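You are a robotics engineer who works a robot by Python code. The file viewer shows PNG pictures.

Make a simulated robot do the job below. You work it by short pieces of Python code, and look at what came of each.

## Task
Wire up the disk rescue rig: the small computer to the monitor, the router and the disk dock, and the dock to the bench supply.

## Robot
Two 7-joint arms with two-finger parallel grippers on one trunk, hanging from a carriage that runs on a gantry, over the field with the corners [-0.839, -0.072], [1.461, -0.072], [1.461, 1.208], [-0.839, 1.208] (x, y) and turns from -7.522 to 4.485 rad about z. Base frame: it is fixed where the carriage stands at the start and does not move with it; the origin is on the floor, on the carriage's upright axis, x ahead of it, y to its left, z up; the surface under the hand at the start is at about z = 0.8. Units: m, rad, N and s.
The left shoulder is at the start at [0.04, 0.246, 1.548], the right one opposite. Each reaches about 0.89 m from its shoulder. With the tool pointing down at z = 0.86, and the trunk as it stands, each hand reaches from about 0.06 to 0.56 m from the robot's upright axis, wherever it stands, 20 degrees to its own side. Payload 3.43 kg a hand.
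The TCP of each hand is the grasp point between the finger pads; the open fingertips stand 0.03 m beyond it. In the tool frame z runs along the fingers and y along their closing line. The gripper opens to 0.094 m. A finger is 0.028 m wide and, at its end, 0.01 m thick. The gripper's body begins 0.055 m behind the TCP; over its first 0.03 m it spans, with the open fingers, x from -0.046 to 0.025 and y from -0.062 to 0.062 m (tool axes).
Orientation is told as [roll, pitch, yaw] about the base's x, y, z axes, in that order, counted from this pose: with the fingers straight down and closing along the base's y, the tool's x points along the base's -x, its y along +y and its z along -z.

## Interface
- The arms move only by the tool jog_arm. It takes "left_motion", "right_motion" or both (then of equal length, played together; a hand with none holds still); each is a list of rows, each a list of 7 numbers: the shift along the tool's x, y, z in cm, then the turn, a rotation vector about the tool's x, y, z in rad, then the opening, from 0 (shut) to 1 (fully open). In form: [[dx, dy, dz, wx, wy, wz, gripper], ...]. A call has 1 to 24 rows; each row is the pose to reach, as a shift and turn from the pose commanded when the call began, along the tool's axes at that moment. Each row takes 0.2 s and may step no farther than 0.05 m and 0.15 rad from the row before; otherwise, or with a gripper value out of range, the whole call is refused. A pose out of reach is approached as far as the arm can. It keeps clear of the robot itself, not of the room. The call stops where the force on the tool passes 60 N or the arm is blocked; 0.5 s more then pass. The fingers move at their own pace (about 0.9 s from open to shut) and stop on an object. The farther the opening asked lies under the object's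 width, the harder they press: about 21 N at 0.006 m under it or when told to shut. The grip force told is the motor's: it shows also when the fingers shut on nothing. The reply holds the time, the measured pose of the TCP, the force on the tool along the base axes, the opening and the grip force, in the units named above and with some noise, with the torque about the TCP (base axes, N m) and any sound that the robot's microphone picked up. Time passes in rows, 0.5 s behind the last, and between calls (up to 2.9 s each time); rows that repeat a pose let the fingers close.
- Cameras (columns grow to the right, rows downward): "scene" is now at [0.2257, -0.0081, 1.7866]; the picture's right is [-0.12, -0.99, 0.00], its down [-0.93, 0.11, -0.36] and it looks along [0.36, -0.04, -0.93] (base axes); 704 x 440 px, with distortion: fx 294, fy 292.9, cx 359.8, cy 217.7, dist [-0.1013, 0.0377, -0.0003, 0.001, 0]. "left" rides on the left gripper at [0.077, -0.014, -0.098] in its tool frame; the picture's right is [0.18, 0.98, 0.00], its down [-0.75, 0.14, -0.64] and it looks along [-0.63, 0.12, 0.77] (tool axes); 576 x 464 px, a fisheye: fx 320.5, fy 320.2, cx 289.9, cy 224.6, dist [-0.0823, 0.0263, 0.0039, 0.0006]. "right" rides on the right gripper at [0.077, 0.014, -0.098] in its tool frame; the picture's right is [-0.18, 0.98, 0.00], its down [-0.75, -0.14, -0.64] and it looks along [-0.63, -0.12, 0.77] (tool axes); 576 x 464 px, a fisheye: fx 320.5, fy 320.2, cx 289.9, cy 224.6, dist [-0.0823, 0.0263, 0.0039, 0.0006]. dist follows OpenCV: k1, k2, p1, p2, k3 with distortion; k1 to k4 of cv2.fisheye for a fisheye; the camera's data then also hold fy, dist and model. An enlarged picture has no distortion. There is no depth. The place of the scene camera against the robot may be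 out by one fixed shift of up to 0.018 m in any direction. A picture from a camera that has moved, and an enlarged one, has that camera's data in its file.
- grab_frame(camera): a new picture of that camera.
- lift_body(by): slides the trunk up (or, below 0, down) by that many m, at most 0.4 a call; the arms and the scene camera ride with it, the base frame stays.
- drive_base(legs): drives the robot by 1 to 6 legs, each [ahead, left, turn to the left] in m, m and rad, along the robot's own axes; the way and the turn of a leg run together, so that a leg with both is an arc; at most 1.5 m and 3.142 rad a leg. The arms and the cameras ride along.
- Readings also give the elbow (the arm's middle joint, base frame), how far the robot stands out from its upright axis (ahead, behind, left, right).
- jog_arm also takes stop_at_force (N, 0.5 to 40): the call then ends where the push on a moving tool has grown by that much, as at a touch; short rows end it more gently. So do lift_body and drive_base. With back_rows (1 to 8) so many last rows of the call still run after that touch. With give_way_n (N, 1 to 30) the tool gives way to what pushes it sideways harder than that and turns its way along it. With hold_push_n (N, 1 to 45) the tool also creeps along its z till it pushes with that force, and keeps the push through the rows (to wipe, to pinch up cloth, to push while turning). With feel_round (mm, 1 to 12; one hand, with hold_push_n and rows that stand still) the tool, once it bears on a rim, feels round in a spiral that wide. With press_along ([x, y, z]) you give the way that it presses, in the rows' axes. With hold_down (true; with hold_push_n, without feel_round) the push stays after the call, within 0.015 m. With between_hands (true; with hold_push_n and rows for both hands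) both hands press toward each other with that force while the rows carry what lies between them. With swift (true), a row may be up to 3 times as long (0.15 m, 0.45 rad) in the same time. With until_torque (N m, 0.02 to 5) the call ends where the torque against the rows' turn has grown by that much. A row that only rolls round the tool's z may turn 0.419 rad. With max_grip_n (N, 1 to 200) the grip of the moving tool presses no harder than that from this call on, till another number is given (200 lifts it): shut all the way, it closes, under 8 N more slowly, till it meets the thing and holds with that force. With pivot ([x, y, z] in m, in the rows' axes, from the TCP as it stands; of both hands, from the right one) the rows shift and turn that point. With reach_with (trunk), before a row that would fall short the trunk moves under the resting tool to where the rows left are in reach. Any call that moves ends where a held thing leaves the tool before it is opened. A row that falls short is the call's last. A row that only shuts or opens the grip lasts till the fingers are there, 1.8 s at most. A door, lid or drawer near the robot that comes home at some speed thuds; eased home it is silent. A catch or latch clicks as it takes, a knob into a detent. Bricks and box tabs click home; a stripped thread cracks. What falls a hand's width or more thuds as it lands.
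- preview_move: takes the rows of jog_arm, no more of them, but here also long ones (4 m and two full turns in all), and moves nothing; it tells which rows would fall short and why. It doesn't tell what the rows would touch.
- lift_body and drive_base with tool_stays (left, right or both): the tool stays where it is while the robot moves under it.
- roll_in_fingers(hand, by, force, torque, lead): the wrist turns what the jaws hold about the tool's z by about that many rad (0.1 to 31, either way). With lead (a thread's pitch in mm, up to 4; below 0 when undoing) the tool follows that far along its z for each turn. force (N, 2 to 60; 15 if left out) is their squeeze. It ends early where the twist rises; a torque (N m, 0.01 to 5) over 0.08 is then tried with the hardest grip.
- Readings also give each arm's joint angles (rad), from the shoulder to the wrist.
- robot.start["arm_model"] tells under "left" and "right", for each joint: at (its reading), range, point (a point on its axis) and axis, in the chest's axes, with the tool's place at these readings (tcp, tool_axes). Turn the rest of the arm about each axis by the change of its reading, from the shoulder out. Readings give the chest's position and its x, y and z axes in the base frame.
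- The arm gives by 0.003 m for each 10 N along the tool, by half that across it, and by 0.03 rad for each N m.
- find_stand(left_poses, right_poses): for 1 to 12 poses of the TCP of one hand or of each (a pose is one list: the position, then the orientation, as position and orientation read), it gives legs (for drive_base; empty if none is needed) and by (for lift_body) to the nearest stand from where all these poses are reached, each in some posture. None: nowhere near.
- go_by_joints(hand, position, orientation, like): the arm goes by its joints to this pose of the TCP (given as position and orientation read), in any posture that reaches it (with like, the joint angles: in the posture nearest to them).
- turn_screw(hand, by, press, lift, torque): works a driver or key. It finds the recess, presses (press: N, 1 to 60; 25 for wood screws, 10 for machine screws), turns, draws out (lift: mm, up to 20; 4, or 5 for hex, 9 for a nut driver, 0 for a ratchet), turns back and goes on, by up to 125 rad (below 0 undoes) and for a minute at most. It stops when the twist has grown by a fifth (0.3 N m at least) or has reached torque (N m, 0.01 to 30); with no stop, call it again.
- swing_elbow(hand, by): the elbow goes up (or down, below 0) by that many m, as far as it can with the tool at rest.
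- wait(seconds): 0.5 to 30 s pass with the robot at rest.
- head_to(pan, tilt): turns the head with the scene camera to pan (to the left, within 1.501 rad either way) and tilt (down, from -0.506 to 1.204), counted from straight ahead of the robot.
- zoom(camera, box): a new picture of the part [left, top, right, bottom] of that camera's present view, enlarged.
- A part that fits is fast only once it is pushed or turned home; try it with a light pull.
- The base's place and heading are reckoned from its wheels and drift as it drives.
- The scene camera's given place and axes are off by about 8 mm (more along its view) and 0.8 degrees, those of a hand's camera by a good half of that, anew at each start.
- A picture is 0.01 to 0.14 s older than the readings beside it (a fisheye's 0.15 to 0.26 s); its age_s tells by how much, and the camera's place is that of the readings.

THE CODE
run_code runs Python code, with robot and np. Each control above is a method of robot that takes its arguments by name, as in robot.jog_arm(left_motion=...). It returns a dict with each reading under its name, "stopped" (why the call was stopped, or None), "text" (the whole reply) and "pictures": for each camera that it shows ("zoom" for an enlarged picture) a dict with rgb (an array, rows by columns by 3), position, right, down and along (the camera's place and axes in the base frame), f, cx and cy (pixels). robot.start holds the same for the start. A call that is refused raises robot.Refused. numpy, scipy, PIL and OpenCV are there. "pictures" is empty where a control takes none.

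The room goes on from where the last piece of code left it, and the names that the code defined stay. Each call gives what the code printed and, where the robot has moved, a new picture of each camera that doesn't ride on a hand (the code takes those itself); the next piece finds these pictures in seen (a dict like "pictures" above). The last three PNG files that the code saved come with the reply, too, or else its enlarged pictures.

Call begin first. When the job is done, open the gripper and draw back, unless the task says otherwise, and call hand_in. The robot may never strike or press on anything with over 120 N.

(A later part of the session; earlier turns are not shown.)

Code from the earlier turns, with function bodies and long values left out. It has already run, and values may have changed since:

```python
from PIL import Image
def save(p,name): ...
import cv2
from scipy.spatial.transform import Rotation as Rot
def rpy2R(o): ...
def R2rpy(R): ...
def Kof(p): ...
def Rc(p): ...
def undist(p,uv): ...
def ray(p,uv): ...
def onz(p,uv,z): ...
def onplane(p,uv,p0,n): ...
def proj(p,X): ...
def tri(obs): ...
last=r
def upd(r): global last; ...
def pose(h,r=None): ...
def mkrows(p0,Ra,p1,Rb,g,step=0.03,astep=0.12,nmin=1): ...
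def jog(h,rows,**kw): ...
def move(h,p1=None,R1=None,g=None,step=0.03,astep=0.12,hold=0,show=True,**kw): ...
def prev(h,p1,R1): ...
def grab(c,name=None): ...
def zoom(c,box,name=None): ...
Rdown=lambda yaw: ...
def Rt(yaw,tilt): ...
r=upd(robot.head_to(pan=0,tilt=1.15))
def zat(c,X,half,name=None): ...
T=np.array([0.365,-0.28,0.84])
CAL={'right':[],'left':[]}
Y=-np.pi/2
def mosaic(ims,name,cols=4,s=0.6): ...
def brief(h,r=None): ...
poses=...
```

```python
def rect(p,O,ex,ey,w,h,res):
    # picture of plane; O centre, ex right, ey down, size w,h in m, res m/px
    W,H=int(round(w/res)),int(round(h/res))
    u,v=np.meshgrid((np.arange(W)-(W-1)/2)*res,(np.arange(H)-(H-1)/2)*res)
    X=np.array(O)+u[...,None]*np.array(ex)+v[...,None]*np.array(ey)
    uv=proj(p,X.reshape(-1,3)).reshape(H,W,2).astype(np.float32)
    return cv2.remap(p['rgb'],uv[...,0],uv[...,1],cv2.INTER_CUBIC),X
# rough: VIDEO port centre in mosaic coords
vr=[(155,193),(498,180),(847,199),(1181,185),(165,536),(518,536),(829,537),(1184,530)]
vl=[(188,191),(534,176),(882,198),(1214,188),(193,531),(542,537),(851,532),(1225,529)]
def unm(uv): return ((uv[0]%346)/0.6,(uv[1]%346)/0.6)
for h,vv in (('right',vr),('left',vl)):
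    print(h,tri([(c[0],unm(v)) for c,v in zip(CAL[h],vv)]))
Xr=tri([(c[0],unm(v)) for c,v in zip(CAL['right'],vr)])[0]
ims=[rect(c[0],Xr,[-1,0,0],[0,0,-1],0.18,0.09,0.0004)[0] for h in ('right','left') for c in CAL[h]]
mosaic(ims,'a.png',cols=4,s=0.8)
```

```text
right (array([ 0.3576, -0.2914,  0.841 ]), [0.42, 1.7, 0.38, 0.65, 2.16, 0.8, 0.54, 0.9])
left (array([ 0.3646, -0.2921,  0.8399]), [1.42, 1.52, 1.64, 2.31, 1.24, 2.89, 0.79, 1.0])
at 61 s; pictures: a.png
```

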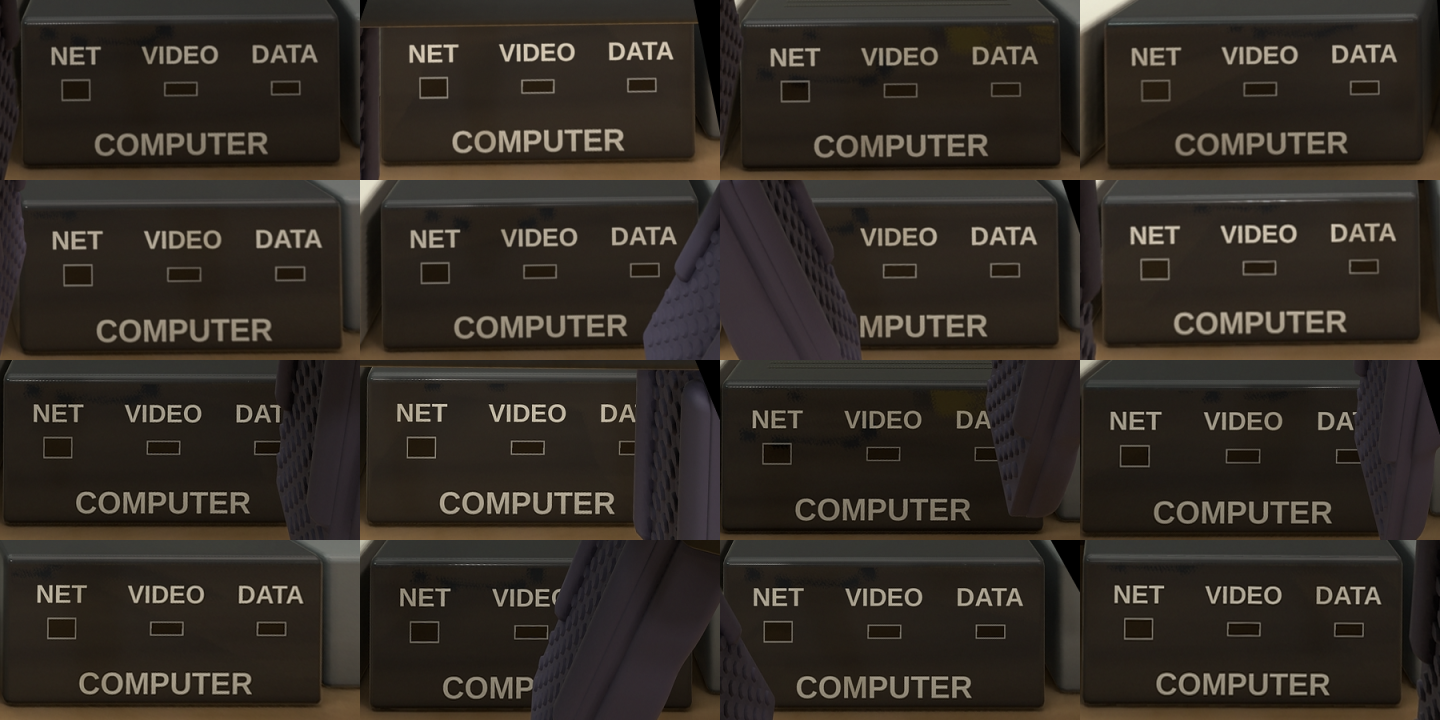

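```python
from scipy.optimize import least_squares
views=[(h,c[0]) for h in ('right','left') for c in CAL[h]]
res=0.0002
RV=[rect(z,Xr,[-1,0,0],[0,0,-1],0.18,0.09,res) for h,z in views]
G=[cv2.cvtColor(a,cv2.COLOR_RGB2GRAY).astype(np.float32) for a,_ in RV]
# feature centres in view 0 (mosaic px *2.5)
feat={'net':(76,90),'vid':(180.5,89),'dat':(285.5,88),'NET':(76,56),'VIDEO':(180,55),'DATA':(285,54),'COM':(118,145),'PU':(180,144),'TER':(243,143)}
def match(t,g,c,rad):
    hh,ww=t.shape; x0=int(max(0,c[0]-ww//2-rad)); y0=int(max(0,c[1]-hh//2-rad))
    sub=g[y0:int(c[1]+hh//2+rad),x0:int(c[0]+ww//2+rad)]
    m=cv2.matchTemplate(sub,t,cv2.TM_CCOEFF_NORMED); _,s,_,(x,y)=cv2.minMaxLoc(m)
    dx=dy=0
    if 0<x<m.shape[1]-1: dx=0.5*(m[y,x-1]-m[y,x+1])/(m[y,x-1]-2*m[y,x]+m[y,x+1])
    if 0<y<m.shape[0]-1: dy=0.5*(m[y-1,x]-m[y+1,x])/(m[y-1,x]-2*m[y,x]+m[y+1,x])
    return x0+x+dx+ww//2,y0+y+dy+hh//2,s
OBS=[]; names=list(feat)
for j,n in enumerate(names):
    cx,cy=[int(v*2.5) for v in feat[n]]
    t=G[0][cy-34:cy+35,cx-55:cx+56]
    sc=[]
    for i,g in enumerate(G):
        x,y,s=match(t,g,(cx,cy),65); sc.append(round(s,2))
        if s>0.85:
            X=Xr+np.array([-1,0,0])*(x-(g.shape[1]-1)/2)*res+np.array([0,0,-1])*(y-(g.shape[0]-1)/2)*res
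            OBS.append((i,j,proj(views[i][1],X)[0]))
    print(n,sc)
def corr(p,d):
    q=dict(p); R=Rc(p); q['position']=np.array(p['position'])+R@d[:3]; R2=R@Rot.from_rotvec(d[3:6]).as_matrix()
    q['right'],q['down'],q['along']=R2.T; return q
def resid(x):
    d={'right':x[:6],'left':x[6:12]}; P=x[12:].reshape(-1,3)
    cs=[corr(z,d[h]) for h,z in views]
    e=[proj(cs[i],P[j])[0]-uv for i,j,uv in OBS]
    return np.concatenate([np.ravel(e),x[[0,1,2,6,7,8]]/0.004*0.3,x[[3,4,5,9,10,11]]/0.008*0.3])
P0=[tri([(views[i][1],uv) for i,jj,uv in OBS if jj==j])[0] for j in range(len(names))]
sol=least_squares(resid,np.concatenate([np.zeros(12),np.ravel(P0)]),loss='soft_l1',x_scale=0.001)
print(sol.x[:6],sol.x[6:12]); e=resid(sol.x)[:-12].reshape(-1,2); print('rms',e.std(),np.abs(e).max())
for n,P in zip(names,sol.x[12:].reshape(-1,3)): print(n,P)
print([np.round(np.mean([e[k] for k,o in enumerate(OBS) if o[0]==i],0),1) for i in range(16)])
print(np.sqrt(np.diag(np.linalg.inv(sol.jac.T@sol.jac)))[:15]*e.std())
```

```text
net [1.0, 0.97, 0.98, 0.97, 0.97, 0.99, 0.23, 0.98, 0.92, 0.89, 0.9, 0.85, 0.92, 0.91, 0.91, 0.95]
vid [1.0, 0.96, 0.97, 0.98, 0.96, 0.98, 0.99, 0.97, 0.91, 0.88, 0.89, 0.83, 0.94, 0.87, 0.89, 0.94]
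dat [1.0, 0.98, 0.97, 0.98, 0.97, 0.98, 0.97, 0.97, 0.78, 0.62, 0.66, 0.73, 0.94, 0.09, 0.9, 0.94]
NET [1.0, 0.98, 0.99, 0.99, 0.99, 0.99, 0.25, 0.99, 0.96, 0.95, 0.95, 0.92, 0.96, 0.95, 0.96, 0.97]
VIDEO [1.0, 0.99, 0.99, 0.99, 0.98, 0.99, 0.99, 0.99, 0.96, 0.94, 0.95, 0.92, 0.97, 0.94, 0.96, 0.97]
DATA [1.0, 0.99, 0.99, 0.99, 0.99, 0.99, 0.99, 0.99, 0.81, 0.67, 0.69, 0.7, 0.98, 0.14, 0.97, 0.97]
COM [1.0, 0.99, 0.99, 0.99, 0.98, 0.99, 0.21, 0.99, 0.97, 0.96, 0.96, 0.94, 0.97, 0.95, 0.97, 0.98]
PU [1.0, 0.99, 0.99, 0.99, 0.98, 0.99, 0.99, 0.99, 0.96, 0.95, 0.95, 0.92, 0.97, 0.75, 0.96, 0.98]
TER [1.0, 0.99, 0.99, 0.99, 0.99, 0.99, 0.99, 0.99, 0.95, 0.95, 0.95, 0.95, 0.96, 0.19, 0.97, 0.97]
[0.0014 0.0007 0.0058 0.0007 0.0112 0.0072] [ 0.0005  0.0027  0.0096  0.0055 -0.0161 -0.0096]
rms 1.692864038210524 5.098961052777952
net [ 0.4127 -0.2897  0.8436]
vid [ 0.362  -0.2902  0.8436]
dat [ 0.3109 -0.2904  0.8436]
NET [ 0.4127 -0.2899  0.8599]
VIDEO [ 0.3621 -0.2903  0.8601]
DATA [ 0.3108 -0.2908  0.8599]
COM [ 0.3926 -0.2901  0.8166]
PU [ 0.3625 -0.2902  0.8167]
TER [ 0.3319 -0.2905  0.8169]
[array([ 0.3, -1.4]), array([-1.3, -1.5]), array([-0.4,  0.1]), array([1.1, 3.3]), array([1. , 0.5]), array([-0.7,  0.1]), array([0.3, 2.7]), array([-0.5, -0.8]), array([-1.7, -4.6]), array([-0.4, -1.1]), array([-2.4,  0.8]), array([-1.6,  1.4]), array([1.4, 0.3]), array([4.4, 0.6]), array([ 3. , -0.1]), array([-0.4, -0.1])]
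[0.0013 0.0018 0.0015 0.0045 0.0039 0.003  0.0016 0.0016 0.0015 0.004  0.0043 0.0032 0.0007 0.0009 0.0014]
at 61 s; pictures: none, as the robot has not moved
```

```python
A=[];B=[];C=[]
for i in range(8):
    r=upd(robot.wait(seconds=0.5)); p=grab('left'); z=zat('left',Xr,50)
    A.append(list(p['position'])+list(p['along'])); B.append(list(r['left_position'])+list(r['left_orientation']))
    g=cv2.cvtColor(z['rgb'],cv2.COLOR_RGB2GRAY).astype(np.float32)
    if i==0: t0=g[200:380,200:380]; c0=(z['cx'],z['cy'])
    x,y,s=match(t0,g,(290,290),40); C.append((x-z['cx'],y-z['cy'],z['f'],s))
print(np.array(A));print(np.array(B));print(np.array(C))
```

```text
[[ 0.4236 -0.0048  1.0598 -0.0365 -0.7763 -0.6294]
 [ 0.4236 -0.0048  1.0598 -0.0367 -0.7763 -0.6293]
 [ 0.4236 -0.0048  1.0598 -0.0367 -0.7763 -0.6293]
 [ 0.4236 -0.0048  1.0598 -0.0367 -0.7764 -0.6293]
 [ 0.4236 -0.0048  1.0598 -0.0366 -0.7763 -0.6293]
 [ 0.4236 -0.0048  1.0598 -0.0367 -0.7764 -0.6293]
 [ 0.4236 -0.0048  1.0598 -0.0366 -0.7764 -0.6293]
 [ 0.4236 -0.0048  1.0598 -0.0367 -0.7764 -0.6293]]
[[ 0.4194 -0.1001  0.9803 -0.002  -0.198  -1.77  ]
 [ 0.4193 -0.1002  0.9803 -0.002  -0.198  -1.77  ]
 [ 0.4194 -0.1002  0.9803 -0.002  -0.198  -1.77  ]
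 [ 0.4194 -0.1002  0.9803 -0.002  -0.198  -1.77  ]
 [ 0.4194 -0.1002  0.9803 -0.002  -0.198  -1.77  ]
 [ 0.4194 -0.1002  0.9803 -0.002  -0.198  -1.77  ]
 [ 0.4194 -0.1002  0.9803 -0.002  -0.198  -1.77  ]
 [ 0.4194 -0.1002  0.9803 -0.002  -0.198  -1.77  ]]
[[-268.5995   51.4962 1751.7       1.    ]
 [-267.8028   52.0042 1754.1       0.98  ]
 [-267.9033   52.0807 1754.1       0.9776]
 [-267.9981   52.0501 1754.1       0.9799]
 [-268.1496   52.1344 1754.1       0.9795]
 [-267.9652   52.0706 1754.1       0.9787]
 [-267.9827   52.0583 1754.1       0.9794]
 [-268.0122   52.0072 1754.1       0.9821]]
at 65 s; pictures: scene, 124_zoom.png, 128_zoom.png, 132_zoom.png
```

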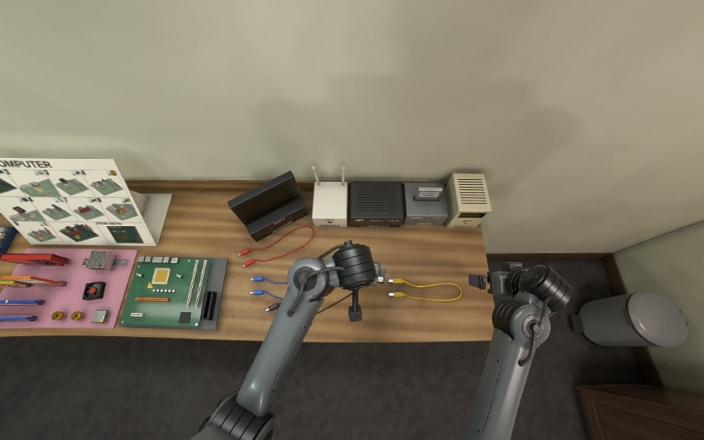

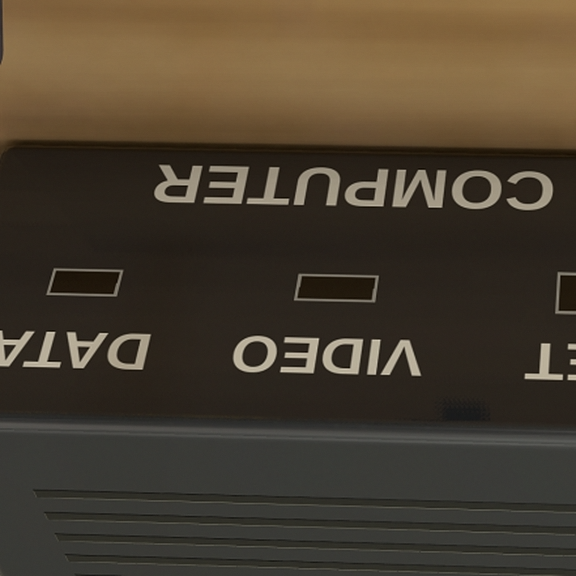

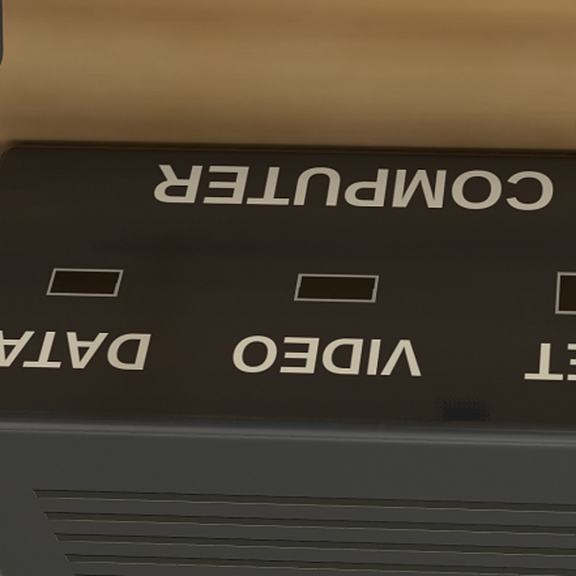

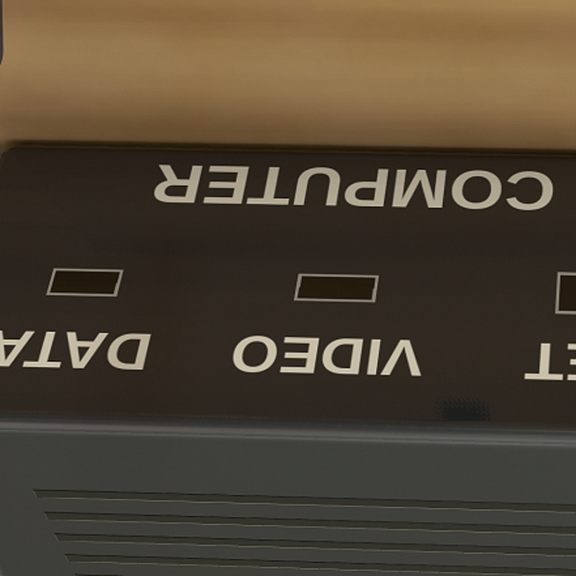

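```python
tp=[c[1] for h in ('right','left') for c in CAL[h]]
MOUNT={}
for h in ('right','left'):
    ts=[R.T@(z['position']-P) for z,(P,R),f in CAL[h]]; rs=Rot.from_matrix([R.T@Rc(z) for z,(P,R),f in CAL[h]])
    MOUNT[h]=(np.mean(ts,0),rs.mean().as_matrix()); print(h,np.mean(ts,0),np.std(ts,0),(rs*rs.mean().inv()).as_rotvec().std(0))
def fromtcp(z,h,P,R):
    q=dict(z); q['position']=P+R@MOUNT[h][0]; q['right'],q['down'],q['along']=(R@MOUNT[h][1]).T; return q
for mode in ('pic','tcp'):
  for fs in (0,1):
    vs=[(h,z if mode=='pic' else fromtcp(z,h,*t)) for (h,z),t in zip(views,tp)]
    def resid2(x):
        d={'right':x[:6],'left':x[6:12]}; P=x[14:].reshape(-1,3); k={'right':x[12],'left':x[13]}
        cs=[corr(z,d[h]) for h,z in vs]
        for c,(h,z) in zip(cs,vs): c['f']=c['f']*(1+fs*k[h])
        e=[proj(cs[i],P[j])[0]-uv for i,j,uv in OBS]
        return np.concatenate([np.ravel(e),x[[0,1,2,6,7,8]]/0.004,x[[3,4,5,9,10,11]]/0.008,x[12:14]/0.02])
    s2=least_squares(resid2,np.concatenate([np.zeros(14),np.ravel(P0)]),x_scale=0.001)
    print(mode,fs,s2.x[:6],s2.x[6:12],s2.x[12:14],resid2(s2.x)[:-14].std(),s2.x[14:23])
```

```text
right [ 0.077  0.015 -0.098] [0.0007 0.0006 0.0005] [0.001  0.0015 0.0009]
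left [ 0.0778 -0.0149 -0.0968] [0.0012 0.0008 0.0009] [0.0013 0.0016 0.001 ]
pic 0 [ 0.0009 -0.0016  0.0037 -0.0013  0.0094  0.0074] [ 0.001   0.0005  0.0072  0.0051 -0.0172 -0.0095] [-0.  0.] 1.624404716963294 [ 0.4127 -0.2901  0.8411  0.3613 -0.2903  0.8412  0.3097 -0.2902  0.8413]
pic 1 [ 0.001  -0.0017  0.0042 -0.0013  0.009   0.0074] [ 0.0007  0.0004  0.0096  0.0053 -0.0162 -0.0095] [-0.0023 -0.009 ] 1.6203749997507868 [ 0.4128 -0.2901  0.8409  0.3613 -0.2903  0.8411  0.3096 -0.2902  0.8411]
tcp 0 [ 0.0012 -0.0066 -0.0003 -0.0119 -0.0001  0.0083] [-0.0037 -0.0064  0.0024 -0.0103 -0.0064 -0.0092] [-0. -0.] 1.8403649760407355 [ 0.4115 -0.2911  0.8379  0.3589 -0.291   0.8382  0.3064 -0.2908  0.8387]
tcp 1 [ 0.0022 -0.0069  0.0076 -0.0116 -0.004   0.0086] [-0.0037 -0.0069  0.0042 -0.0101 -0.0058 -0.0089] [-0.0295 -0.0081] 1.8176899058989846 [ 0.4117 -0.291   0.8373  0.359  -0.291   0.8376  0.3062 -0.2907  0.838 ]
at 65 s; pictures: none, as the robot has not moved
```

```python
zo=CAL['left'][-1][0]; zn=zat('left',T,100)
print(zo['position'],zo['along'],zo['right']);print(zn['position'],zn['along'],zn['right'])
a=rect(zo,Xr,[-1,0,0],[0,0,-1],0.18,0.09,res)[0];b=rect(zn,Xr,[-1,0,0],[0,0,-1],0.18,0.09,res)[0]
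ga=cv2.cvtColor(a,cv2.COLOR_RGB2GRAY).astype(np.float32);gb=cv2.cvtColor(b,cv2.COLOR_RGB2GRAY).astype(np.float32)
print(match(ga[100:301,300:501],gb,(400,200),40))
for z,(P,R),f in CAL['left']:
    print(R.T@(z['position']-P), (z['position']-P)-R@np.array([0.077,-0.014,-0.098]), Rot.from_matrix(Rc(z)@MOUNT['left'][1].T@R.T).as_rotvec(), z['f'],z['cx'],z['cy'])
for z,(P,R),f in CAL['right']:
    print(R.T@(z['position']-P), (z['position']-P)-R@np.array([0.077,0.014,-0.098]), Rot.from_matrix(Rc(z)@MOUNT['right'][1].T@R.T).as_rotvec(), z['f'],z['cx'],z['cy'])
save(zn,'a.png')
```

```text
[ 0.4235 -0.0049  1.0598] [-0.0367 -0.7766 -0.629 ] [ 0.9991 -0.0175 -0.0368]
[ 0.4236 -0.0048  1.0598] [-0.0367 -0.7764 -0.6293] [ 0.9991 -0.0173 -0.0369]
(np.float32(399.65097), np.float32(199.72711), 0.9887515902519226)
[ 0.0755 -0.0141 -0.0967] [-0.0001 -0.0019 -0.0008] [-0.003   0.0003 -0.0022] 798.3 428.3 346.5
[ 0.0783 -0.0153 -0.0982] [-0.0013  0.0013  0.0001] [ 0.0003  0.0027 -0.    ] 780.9 452.8 189.2
[ 0.0775 -0.0133 -0.0956] [ 0.0007 -0.0009 -0.0023] [ 0.0007 -0.0002 -0.0001] 772.9 418.2 449.7
[ 0.0789 -0.0158 -0.0973] [-0.0023  0.0008 -0.0012] [-0.0011 -0.0002  0.0012] 809.3 392.9 358.8
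[ 0.0781 -0.0159 -0.0981] [-0.001   0.002  -0.0003] [ 0.0014 -0.0006  0.0001] 807.8 412.1 302.3
[ 0.0797 -0.0154 -0.0959] [-0.0007  0.0018 -0.0031] [-0.0019 -0.001   0.0003] 735.9 551.1 343.4
[ 0.0778 -0.0148 -0.0964] [-0.0013  0.0004 -0.0014] [ 0.0014 -0.0011 -0.0012] 813.4 177.7 299.3
[ 0.0769 -0.0149 -0.0965] [-0.0009 -0.0002 -0.0015] [ 0.0011 -0.002   0.0013] 808.3 411.8 283.3
[ 0.077   0.015  -0.0977] [ 0.001  -0.0001 -0.0003] [ 0.0001  0.0004 -0.0002] 819.1 206.6 346.4
[ 0.0755  0.0149 -0.0975] [ 0.0009 -0.0015 -0.0005] [ 0.0021 -0.0012  0.0009] 801.3 193.5 171.5
[ 0.0776  0.0154 -0.0983] [ 0.0014  0.0006 -0.0001] [ 0.0009 -0.0002 -0.0012] 793.9 224.3 439.6
[ 0.0768  0.0159 -0.0992] [0.0015 0.0012 0.0012] [-0.0015 -0.0008 -0.0007] 816.0 186.1 311.9
[ 0.0775  0.0141 -0.0976] [ 0.0003  0.0003 -0.0006] [ 0.0005 -0.0016  0.0022] 824.9 221.9 339.9
[ 0.0775  0.0157 -0.0978] [0.0016 0.0006 0.0002] [ 0.0011  0.0014 -0.0006] 821.2 373.8 308.7
[ 0.0773  0.0147 -0.0976] [ 0.0005  0.0001 -0.0007] [-0.0011 -0.0005  0.0007] 758.4 57.9 346.8
[ 0.0765  0.0146 -0.0983] [ 0.0007 -0.0003  0.0004] [-0.0024  0.0002 -0.0006] 797.8 137.0 289.6
at 65 s; pictures: a.png
```

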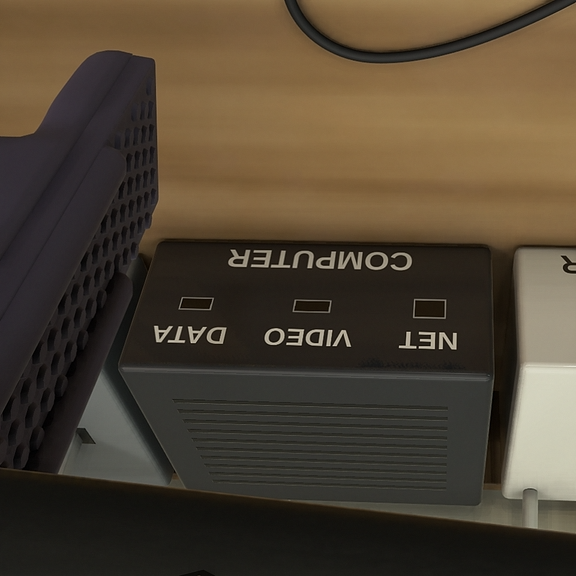

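```python
MOUNT['right']=(np.array([0.077,0.0146,-0.098]),MOUNT['right'][1]); MOUNT['left']=(np.array([0.0773,-0.0146,-0.0975]),MOUNT['left'][1])
def avgcam(z,h,P,R):
    a=fromtcp(z,h,P,R); q=dict(z); q['position']=(a['position']+z['position'])/2
    q['right'],q['down'],q['along']=Rot.from_matrix([Rc(a),Rc(z)]).mean().as_matrix().T; return q
vs=[(h,avgcam(z,h,*t)) for (h,z),t in zip(views,tp)]
nP=len(names)
def resid3(x):
    d={'right':x[:6],'left':x[6:12]}; P=x[12:12+3*nP].reshape(-1,3); N=x[12+3*nP:].reshape(-1,6)
    cs=[corr(corr(z,d[h]),n) for (h,z),n in zip(vs,N)]
    pr=[proj(c,P) for c in cs]
    e=[pr[i][j]-uv for i,j,uv in OBS]
    return np.concatenate([np.ravel(e)/0.25,x[[0,1,2,6,7,8]]/0.003,x[[3,4,5,9,10,11]]/0.006,np.ravel(N[:,:3])/0.0005,np.ravel(N[:,3:])/0.001])
s3=least_squares(resid3,np.concatenate([np.zeros(12),np.ravel(P0),np.zeros(96)]),x_scale=0.001,loss='soft_l1')
print(s3.x[:6],s3.x[6:12]); rr=resid3(s3.x); print(rr[:2*len(OBS)].std()*0.25, rr[-96:-48].std(), rr[-48:].std())
print(s3.x[12:12+3*nP].reshape(-1,3)); print(np.sqrt(np.diag(np.linalg.inv(s3.jac.T@s3.jac)))[:15])
DC={'right':s3.x[:6].copy(),'left':s3.x[6:12].copy()}
def fix(z,h):
    P,R=pose(h); q=corr(avgcam(z,h,P,R),DC[h]); q['hand']=h; q['tcp']=(P,R); return q
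def camT(h):
    t,M=MOUNT[h]; return t+M@DC[h][:3], M@Rot.from_rotvec(DC[h][3:]).as_matrix()
def intool(z,h=None):
    h=h or z['hand']; q=dict(z); t,M=camT(h); q['position']=t; q['right'],q['down'],q['along']=M.T; return q
def Z(h,X,half,name=None): return fix(zat(h,X,half,name),h)
def F(h,name=None): return fix(grab(h,name),h)
print(camT('right'),camT('left'))
move('left',[0.69,-0.16,0.93],Rt(Y,0.0),hold=1)
move('right',[0.30,-0.16,0.91],Rt(Y,0.0),hold=1)
fl=F('left','a.png'); fr=F('right','b.png')
```

```text
[ 0.0018 -0.0035  0.0017 -0.0056  0.0054  0.0074] [-0.0016 -0.0019  0.0053 -0.0003 -0.0095 -0.0042]
0.041836486006298274 0.835531286814475 0.5880887455427803
[[ 0.4128 -0.29    0.8405]
 [ 0.3611 -0.2901  0.8406]
 [ 0.3091 -0.2902  0.8406]
 [ 0.4128 -0.2904  0.857 ]
 [ 0.3611 -0.2905  0.8572]
 [ 0.3091 -0.2906  0.8571]
 [ 0.3922 -0.2905  0.813 ]
 [ 0.3615 -0.2905  0.8131]
 [ 0.3303 -0.2906  0.8134]]
[0.0009 0.0008 0.0011 0.0016 0.002  0.0025 0.0009 0.0009 0.0011 0.0018 0.0021 0.0026 0.0007 0.0007 0.0009]
(array([ 0.0782,  0.0167, -0.0945]), array([[-0.1858, -0.7488, -0.6362],
       [ 0.9825, -0.1473, -0.1137],
       [-0.0086, -0.6462,  0.7631]])) (array([ 0.0751, -0.0158, -0.0922]), array([[ 0.1806, -0.7528, -0.633 ],
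       [ 0.9835,  0.1453,  0.1078],
       [ 0.0108, -0.642 ,  0.7667]]))
left t 67.5 p [ 0.6912 -0.1605  0.9285] o [ 0.002  0.006 -1.569] F [0.0, -0.6, -0.2] T [0.04, -0.03, 0.0] w 0.0939 g 0.1 stop None
right t 69.9 p [ 0.3004 -0.1583  0.9086] o [-0.004 -0.005 -1.571] F [-0.4, -0.9, 0.2] T [-0.03, 0.0, -0.03] w 0.0939 g 0.1 stop None
at 70 s; pictures: scene, a.png, b.png
```

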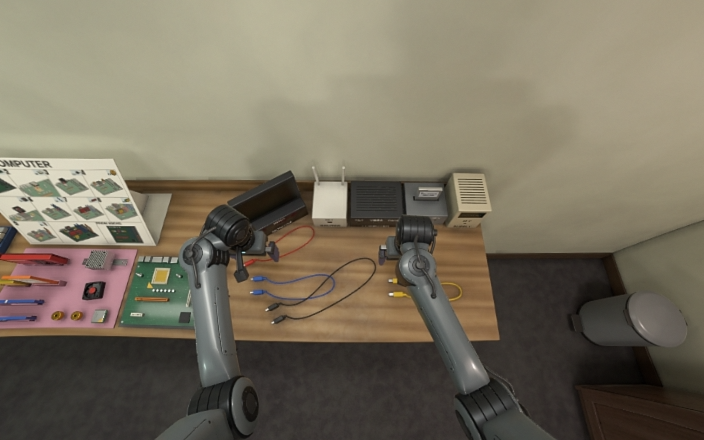

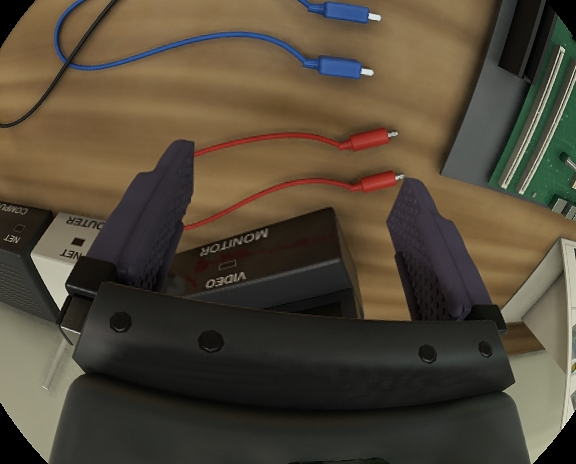

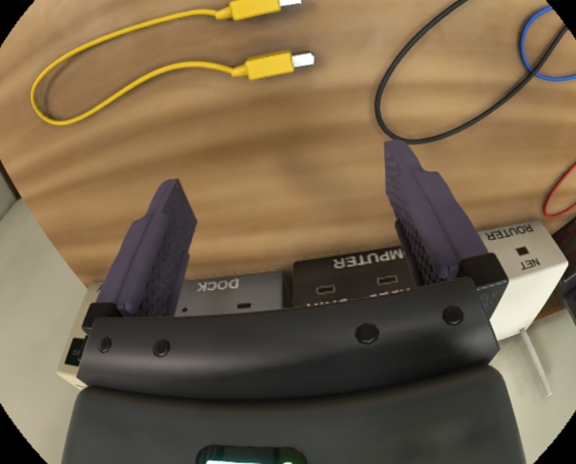

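```python
def top(p,C,w,h,res,z=None):
    return rect(p,C,[1,0,0],[0,-1,0],w,h,res)[0]
def grid(im,res,stepmm=10,ox=0,oy=0,sx=1,sy=1):
    # ticks on the borders, labelled in mm; ox,oy = coordinate of centre (m); sx,sy = sign per pixel direction
    im=im.copy(); H,W=im.shape[:2]
    for ax,(N,o,s) in enumerate(((W,ox,sx),(H,oy,sy))):
        lo,hi=sorted((o-N/2*res,o+N/2*res))
        for k in range(int(np.ceil(lo*1000/stepmm)),int(np.floor(hi*1000/stepmm))+1):
            c=int(round((k*stepmm/1000-o)/res*s+(N-1)/2))
            if ax==0: cv2.line(im,(c,0),(c,8),(0,255,255),1); cv2.putText(im,str(k*stepmm),(c-14,20),0,0.38,(0,255,255),1,cv2.LINE_AA)
            else: cv2.line(im,(0,c),(8,c),(0,255,255),1); cv2.putText(im,str(k*stepmm),(10,c+4),0,0.38,(0,255,255),1,cv2.LINE_AA)
    return im
SV={}
move('left',[0.70,-0.15,0.90],Rt(Y,0.0),hold=1)
SV['red1']=Z('left',[0.745,-0.175,0.81],75)
move('left',[0.69,-0.11,0.90],Rt(Y,0.0),hold=1)
SV['blue1']=Z('left',[0.71,-0.09,0.81],80)
SV['red2']=Z('left',[0.745,-0.175,0.81],75)
move('left',[0.64,-0.03,0.90],Rt(Y,0.0),hold=1)
SV['black1']=Z('left',[0.65,-0.01,0.81],85)
SV['blue2']=Z('left',[0.71,-0.09,0.81],75)
move('right',[0.30,-0.11,0.90],Rt(Y,0.0),hold=1)
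SV['yel1']=Z('right',[0.30,-0.09,0.81],85)
CC={'red1':[0.745,-0.175,0.808],'blue1':[0.71,-0.09,0.808],'black1':[0.65,-0.01,0.808],'yel1':[0.30,-0.09,0.808]}
mosaic([grid(top(SV[k],C,0.1,0.1,0.00016),0.00016,10,C[0],C[1],1,-1) for k,C in CC.items()],'a.png',cols=2,s=1)
```

```text
left t 70.6 p [ 0.6998 -0.1483  0.9013] o [-0.003 -0.004 -1.57 ] F [1.0, -0.1, 0.3] T [0.01, 0.01, 0.0] w 0.0939 g 0.1 stop None
left t 71.4 p [ 0.6901 -0.1111  0.8991] o [ 0.005  0.002 -1.569] F [-0.9, 0.2, 0.2] T [0.0, -0.02, -0.02] w 0.0939 g 0.0 stop None
left t 72.7 p [ 0.6396 -0.0299  0.9012] o [-0.004  0.    -1.57 ] F [1.0, -0.6, -0.2] T [-0.03, 0.0, 0.03] w 0.0939 g 0.0 stop None
right t 73.6 p [ 0.3005 -0.1112  0.8996] o [-0.003  0.006 -1.571] F [0.1, -0.2, -0.4] T [0.0, -0.01, 0.0] w 0.0939 g 0.1 stop None
at 74 s; pictures: scene, a.png
```

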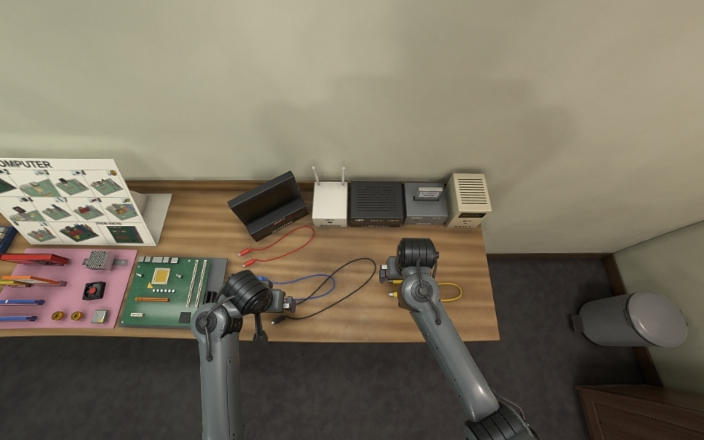

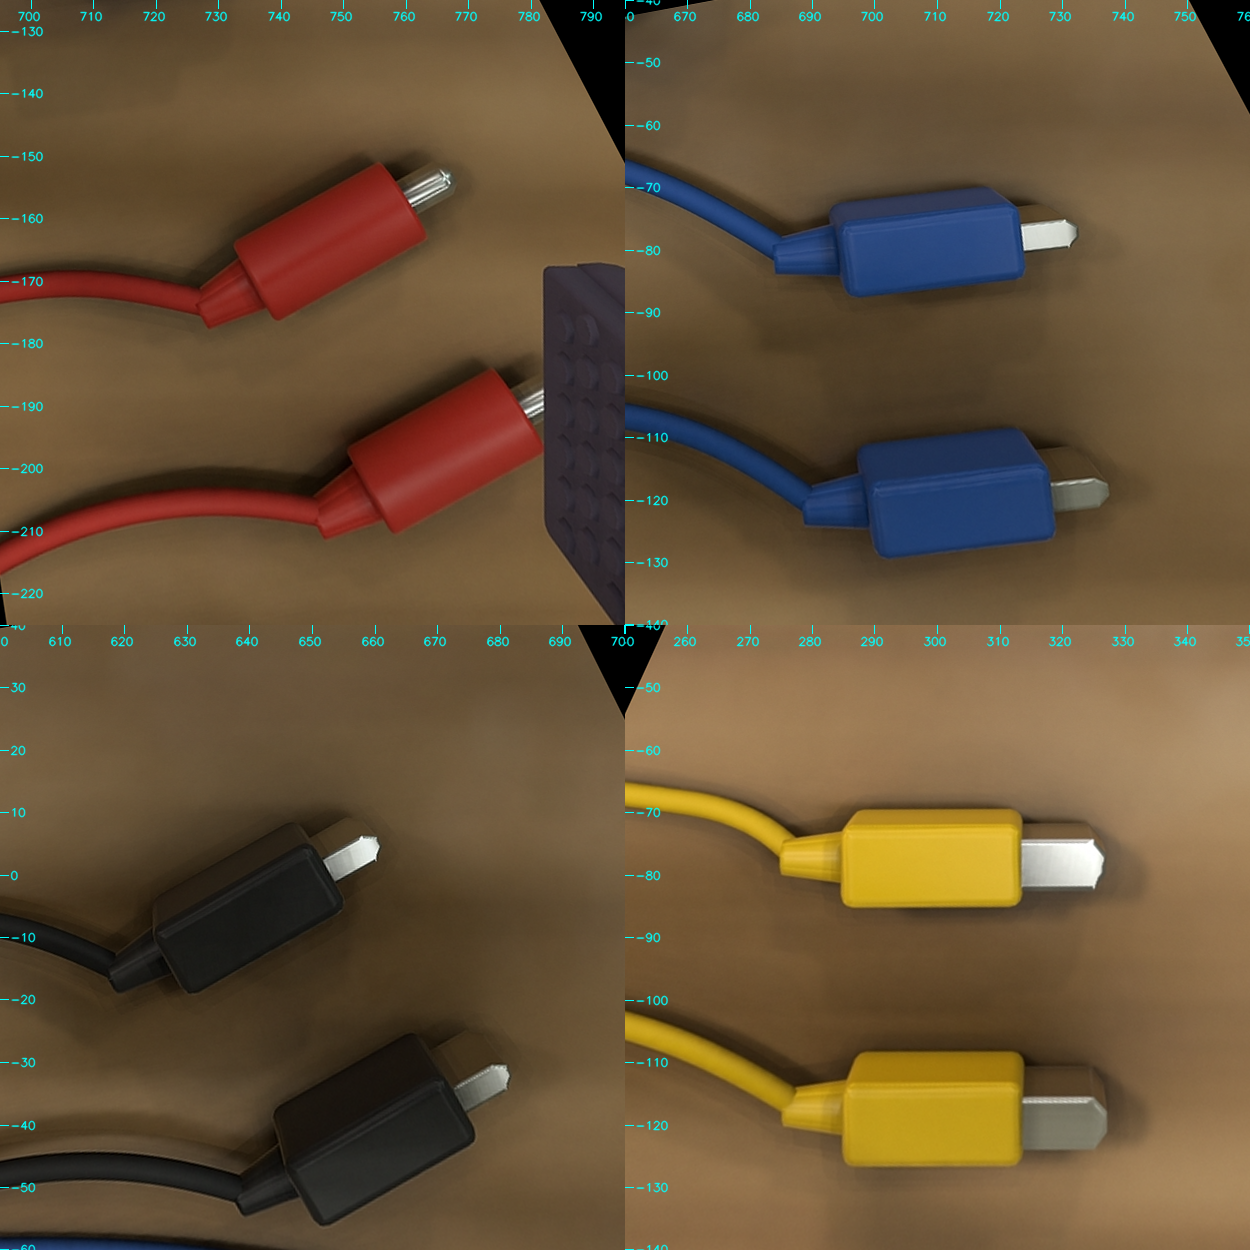

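```python
move('right',[0.20,-0.17,0.90],Rt(Y,0.45),hold=1)
SV['dock1']=Z('right',[0.20,-0.29,0.84],75); SV['f1']=F('right')
move('right',[0.09,-0.17,0.90],Rt(Y,0.45),hold=1)
SV['sup1']=Z('right',[0.08,-0.29,0.85],75); SV['f2']=F('right')
move('right',[0.13,-0.15,0.94],Rt(Y,0.2),hold=1)
SV['sup2']=Z('right',[0.14,-0.29,0.85],120); SV['f3']=F('right')
move('left',[0.62,-0.12,0.92],Rt(Y+0.5,0.45),hold=1)
SV['mon1']=Z('left',[0.66,-0.27,0.84],75); SV['f4']=F('left')
move('left',[0.51,-0.17,0.90],Rt(Y,0.45),hold=1)
SV['rou1']=Z('left',[0.50,-0.29,0.84],75); SV['f5']=F('left')
move('left',[0.56,-0.16,0.94],Rt(Y,0.2),hold=1)
SV['rou2']=Z('left',[0.58,-0.29,0.84],130); SV['f6']=F('left')
mosaic([SV[k]['rgb'] for k in ('dock1','sup1','sup2','mon1','rou1','rou2')],'a.png',cols=3,s=1)
```

```text
right t 74.8 p [ 0.1989 -0.1698  0.9008] o [ 0.007 -0.449 -1.571] F [1.0, 0.2, -0.1] T [0.01, -0.02, -0.02] w 0.0939 g 0.1 stop None
right t 76.0 p [ 0.0913 -0.1689  0.8979] o [-0.002 -0.448 -1.572] F [-0.4, -0.5, 0.6] T [0.0, 0.01, 0.02] w 0.0939 g 0.0 stop None
right t 77.1 p [ 0.1288 -0.1499  0.9424] o [-0.003 -0.208 -1.577] F [0.0, 0.4, -0.3] T [0.0, -0.02, 0.01] w 0.0939 g 0.1 stop None
left t 79.0 p [ 0.6209 -0.1195  0.9192] o [-0.003 -0.454 -1.074] F [-0.7, -0.7, 0.4] T [-0.01, -0.01, 0.01] w 0.0939 g 0.1 stop None
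left t 80.6 p [ 0.5092 -0.1698  0.8997] o [ 0.001 -0.449 -1.569] F [-0.1, -0.7, -0.5] T [-0.01, 0.0, -0.01] w 0.0939 g 0.2 stop None
left t 81.7 p [ 0.5609 -0.1606  0.9394] o [ 0.001 -0.201 -1.578] F [0.3, 0.7, -0.1] T [0.02, -0.01, 0.02] w 0.0939 g 0.1 stop None
at 82 s; pictures: scene, a.png
```

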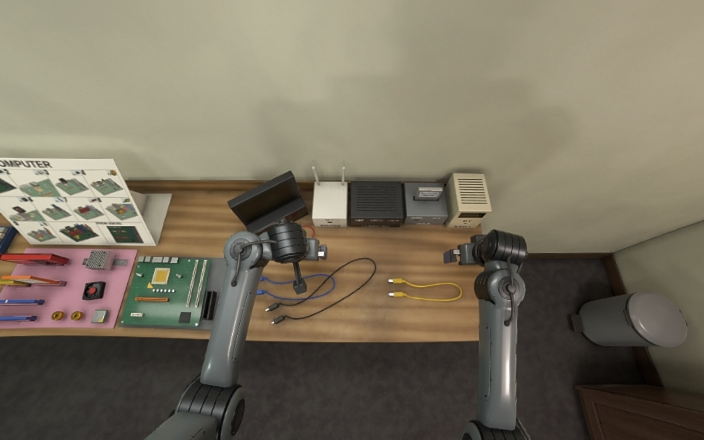

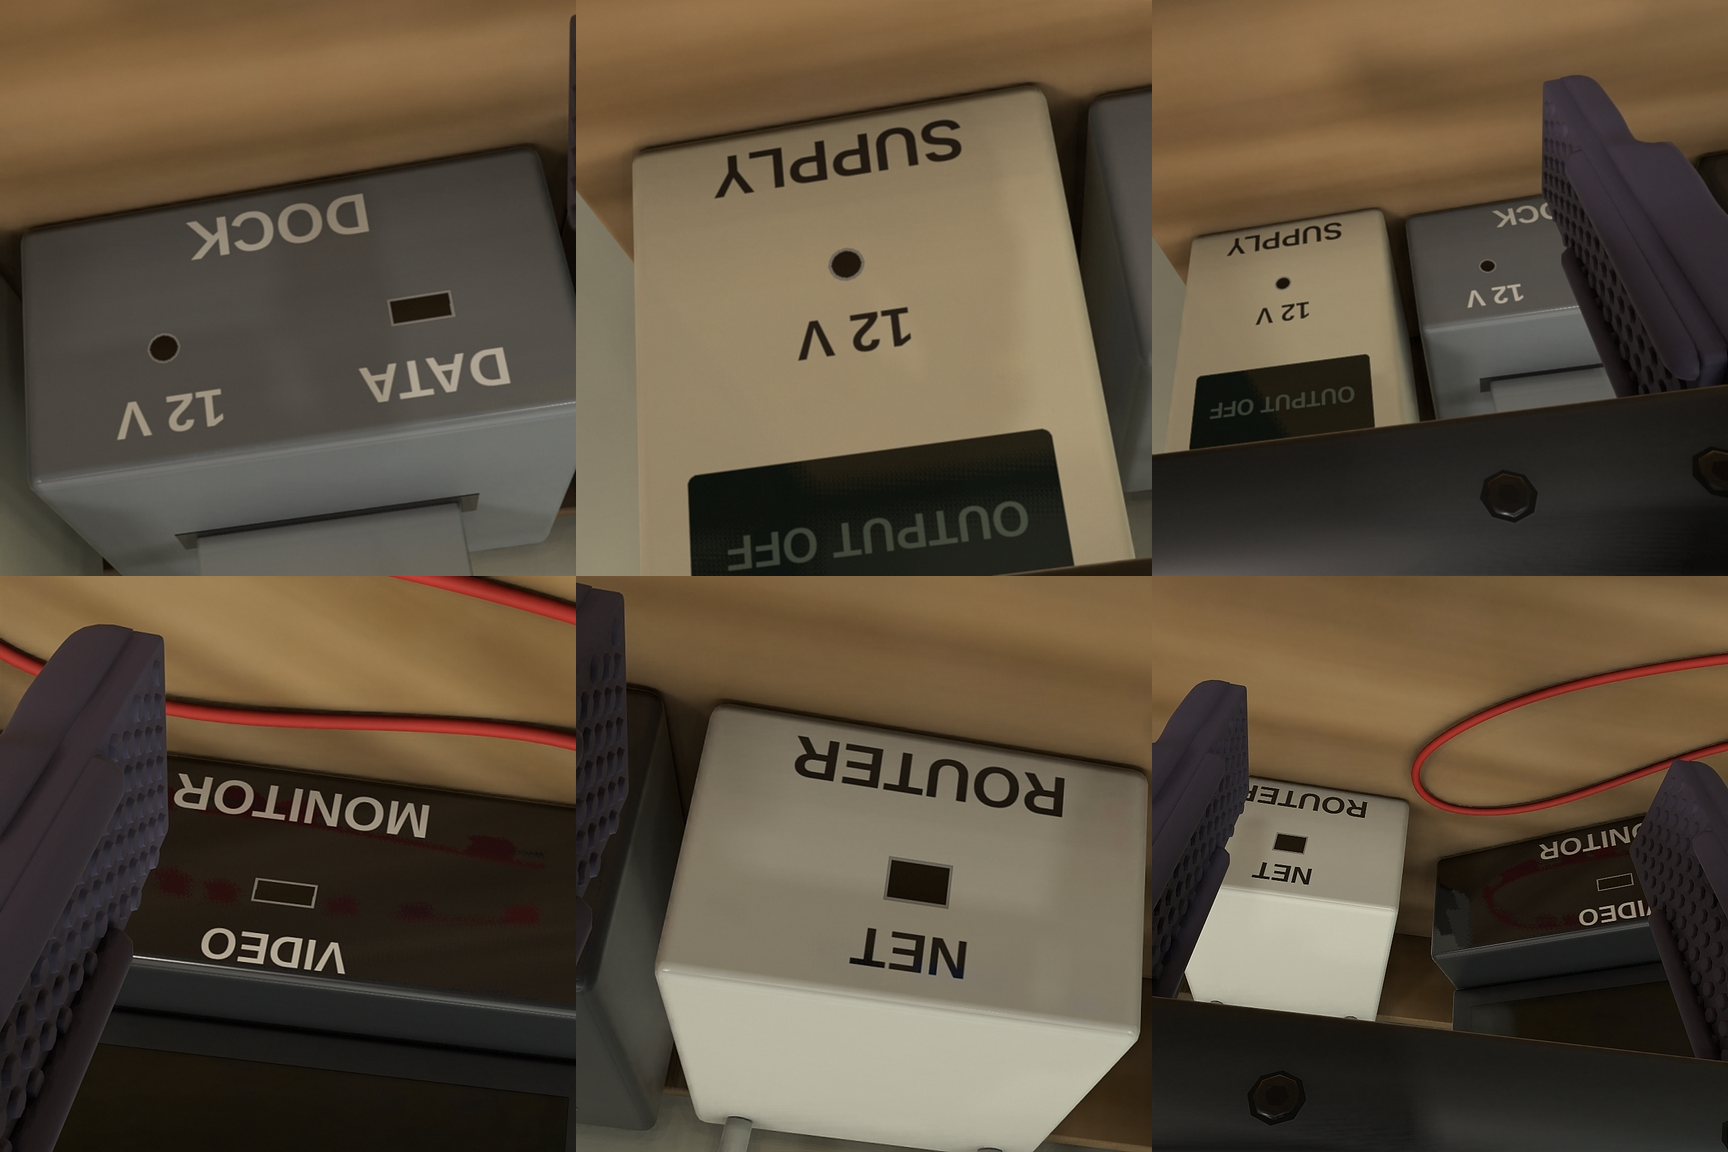

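```python
m=lambda u,v:(u%576,v%576)
print('d12',tri([(SV['dock1'],m(164,348)),(SV['sup2'],m(1487.5,265.5))]))
print('s12',tri([(SV['sup1'],m(846.5,264)),(SV['sup2'],m(1283,283))]))
print('rou',tri([(SV['rou1'],m(918.5,882.5)),(SV['rou2'],m(1290.5,843.5))]))
print('mon',tri([(SV['mon1'],m(284,893)),(SV['rou2'],m(1614.5,882))]))
for n,k,uv in (('d12','dock1',(164,348)),('ddat','dock1',(420.5,308)),('s12','sup1',(846.5,264)),('rou','rou1',(918.5,882.5)),('mon','mon1',(284,893))):
    print(n,onz(SV[k],m(*uv),0.8405))
# bottom edges -> face direction
for n,k,a,b in (('dock','dock1',(40,228),(520,146)),('sup','sup1',(650,146),(1030,85)),('rou','rou1',(730,704),(1130,763)),('mon','mon1',(175,756),(570,804))):
    A_,B_=onz(SV[k],m(*a),0.801),onz(SV[k],m(*b),0.801); d=B_-A_; print(n,A_,B_,np.degrees(np.arctan2(d[1],d[0])))
```

```text
d12 (array([ 0.1759, -0.2929,  0.846 ]), [0.67, 0.67])
s12 (array([ 0.0816, -0.289 ,  0.8411]), [0.01, 0.01])
rou (array([ 0.506 , -0.2935,  0.8386]), [0.47, 0.47])
mon (array([ 0.6565, -0.2822,  0.8425]), [1.08, 1.08])
d12 [ 0.1741 -0.3064  0.8405]
ddat [ 0.235  -0.3061  0.8405]
s12 [ 0.0815 -0.2904  0.8405]
rou [ 0.5054 -0.2902  0.8405]
mon [ 0.6568 -0.2855  0.8405]
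dock [ 0.1444 -0.3084  0.801 ] [ 0.266  -0.3076  0.801 ] 0.3753632753264922
sup [ 0.0369 -0.2918  0.801 ] [ 0.1281 -0.2928  0.801 ] -0.6425648906247464
rou [ 0.457  -0.2925  0.801 ] [ 0.5522 -0.2899  0.801 ] 1.576960797698875
mon [ 0.6259 -0.3078  0.801 ] [ 0.7204 -0.2466  0.801 ] 32.93771627272228
at 82 s; pictures: none, as the robot has not moved
```

```python
move('right',[0.25,-0.19,0.88],Rt(Y+0.3,0.3),hold=1)
za=intool(fix(zoom('right',[70,160,250,340]),'right')); zb=intool(fix(zoom('right',[330,120,510,300]),'right'))
a=rect(za,[0,-0.047,0.005],[1,0,0],[0,0,1],0.06,0.08,0.00012)[0]; b=rect(zb,[0,0.047,0.005],[1,0,0],[0,0,1],0.06,0.08,0.00012)[0]
mosaic([grid(cv2.convertScaleAbs(a,alpha=1.6),0.00012,5,0,0.005),grid(cv2.convertScaleAbs(b,alpha=1.6),0.00012,5,0,0.005)],'a.png',cols=2,s=1)
move('right',[0.25,-0.19,0.845],Rt(Y+0.3,0.3),g=0.3,hold=3)
r=move('right',[0.25,-0.19,0.822],Rt(Y+0.3,0.3),step=0.001,stop_at_force=2.5)
r=upd(robot.wait(seconds=0.5)); brief('right')
Ptouch=pose('right')
move('right',[0.25,-0.19,0.86],Rt(Y+0.3,0.3))
```

```text
right t 83.3 p [ 0.2514 -0.1881  0.8801] o [ 0.001 -0.293 -1.268] F [0.3, 0.8, -0.3] T [-0.02, -0.03, -0.01] w 0.0939 g 0.1 stop None
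right t 84.4 p [ 0.2498 -0.1916  0.8444] o [-0.003 -0.303 -1.267] F [0.2, 0.4, 0.9] T [-0.02, 0.01, -0.02] w 0.0289 g 0.1 stop None
right t 88.0 p [ 0.2504 -0.1913  0.833 ] o [-0.002 -0.304 -1.266] F [-0.6, 0.1, 0.5] T [0.0, 0.01, -0.02] w 0.0289 g 0.0 stop stopped in row 15 (right hand): the force on the tool changed by as much as was asked; the commanded pose now lies on the row's line, as far along as the tool got
   >> stopped in row 15 (right hand): the force on the tool changed by as much as was asked; the commanded pose now lies on the row's line, as far along as the tool got
right t 88.5 p [ 0.2504 -0.1913  0.833 ] o [-0.004 -0.304 -1.266] F [0.2, 0.2, -0.6] T [0.02, 0.01, 0.01] w 0.0289 g 0.3 stop None
right t 89.1 p [ 0.2483 -0.1889  0.8589] o [ 0.01  -0.298 -1.27 ] F [-0.5, 0.8, 0.7] T [0.01, 0.02, 0.0] w 0.0289 g 0.1 stop None
at 89 s; pictures: scene, a.png
```

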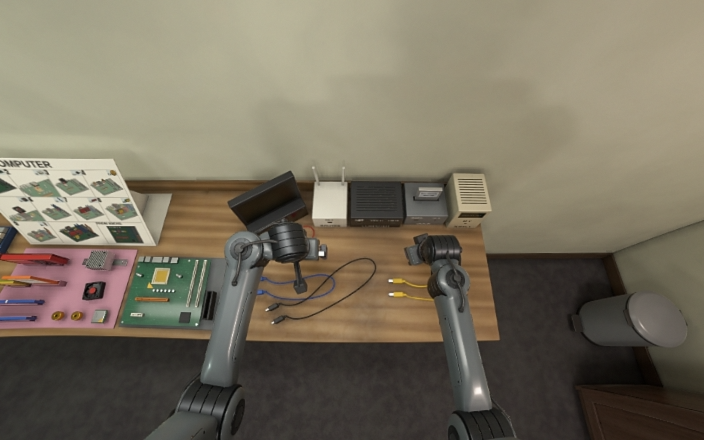

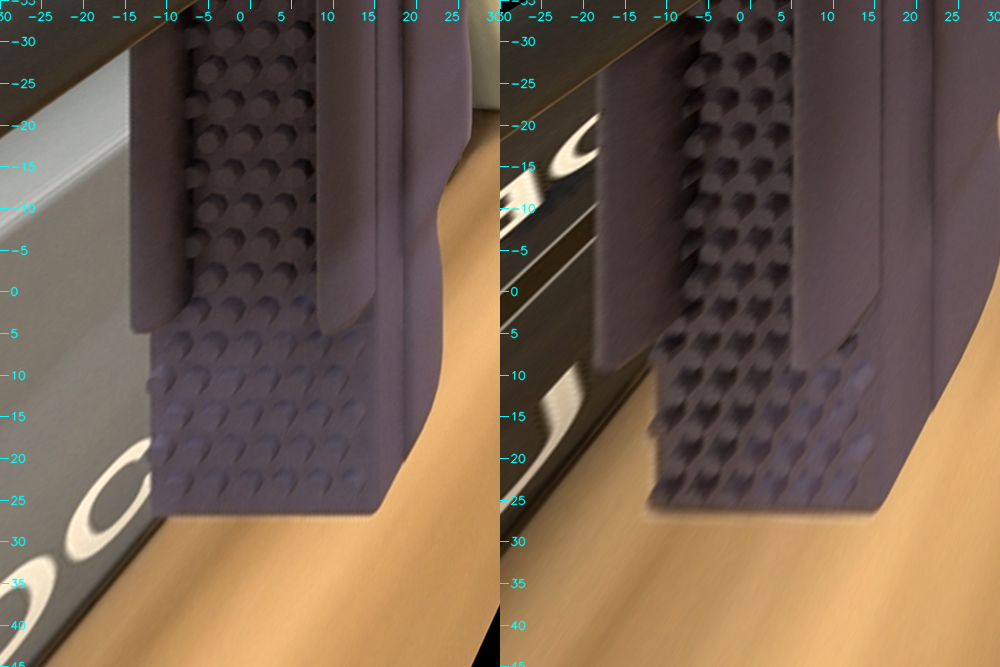

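```python
TZ=0.8005
move('left',[0.56,-0.10,0.96],Rt(Y,0.3))
move('right',[0.30,-0.10,0.90],Rt(-0.8,0.1),g=0.53,show=False)
move('right',[0.30,-0.10,0.885],Rt(0,0.0),hold=1)
print(last['right_joint angles'],last['right_elbow'])
SV['y2']=Z('right',[0.30,-0.097,0.81],85); F('right','b.png')
C=[0.30,-0.097,0.818]
mosaic([grid(top(SV[k],C,0.08,0.08,0.000125),0.000125,5,C[0],C[1],1,-1) for k in ('yel1','y2')],'a.png',cols=2,s=1)
```

```text
left t 90.1 p [ 0.5614 -0.1012  0.9595] o [-0.006 -0.301 -1.57 ] F [-0.4, 0.4, 0.1] T [0.0, -0.03, -0.03] w 0.0939 g 0.0 stop None
right t 93.4 p [ 0.3004 -0.1     0.8846] o [-0.002  0.001  0.001] F [0.0, 0.2, -0.1] T [0.0, 0.0, 0.0] w 0.0497 g 0.0 stop None
[-0.042, -0.019, -0.185, 1.658, -0.51, -1.625, -0.864] [0.1908, 0.2363, 1.0872]
at 93 s; pictures: scene, b.png, a.png
```

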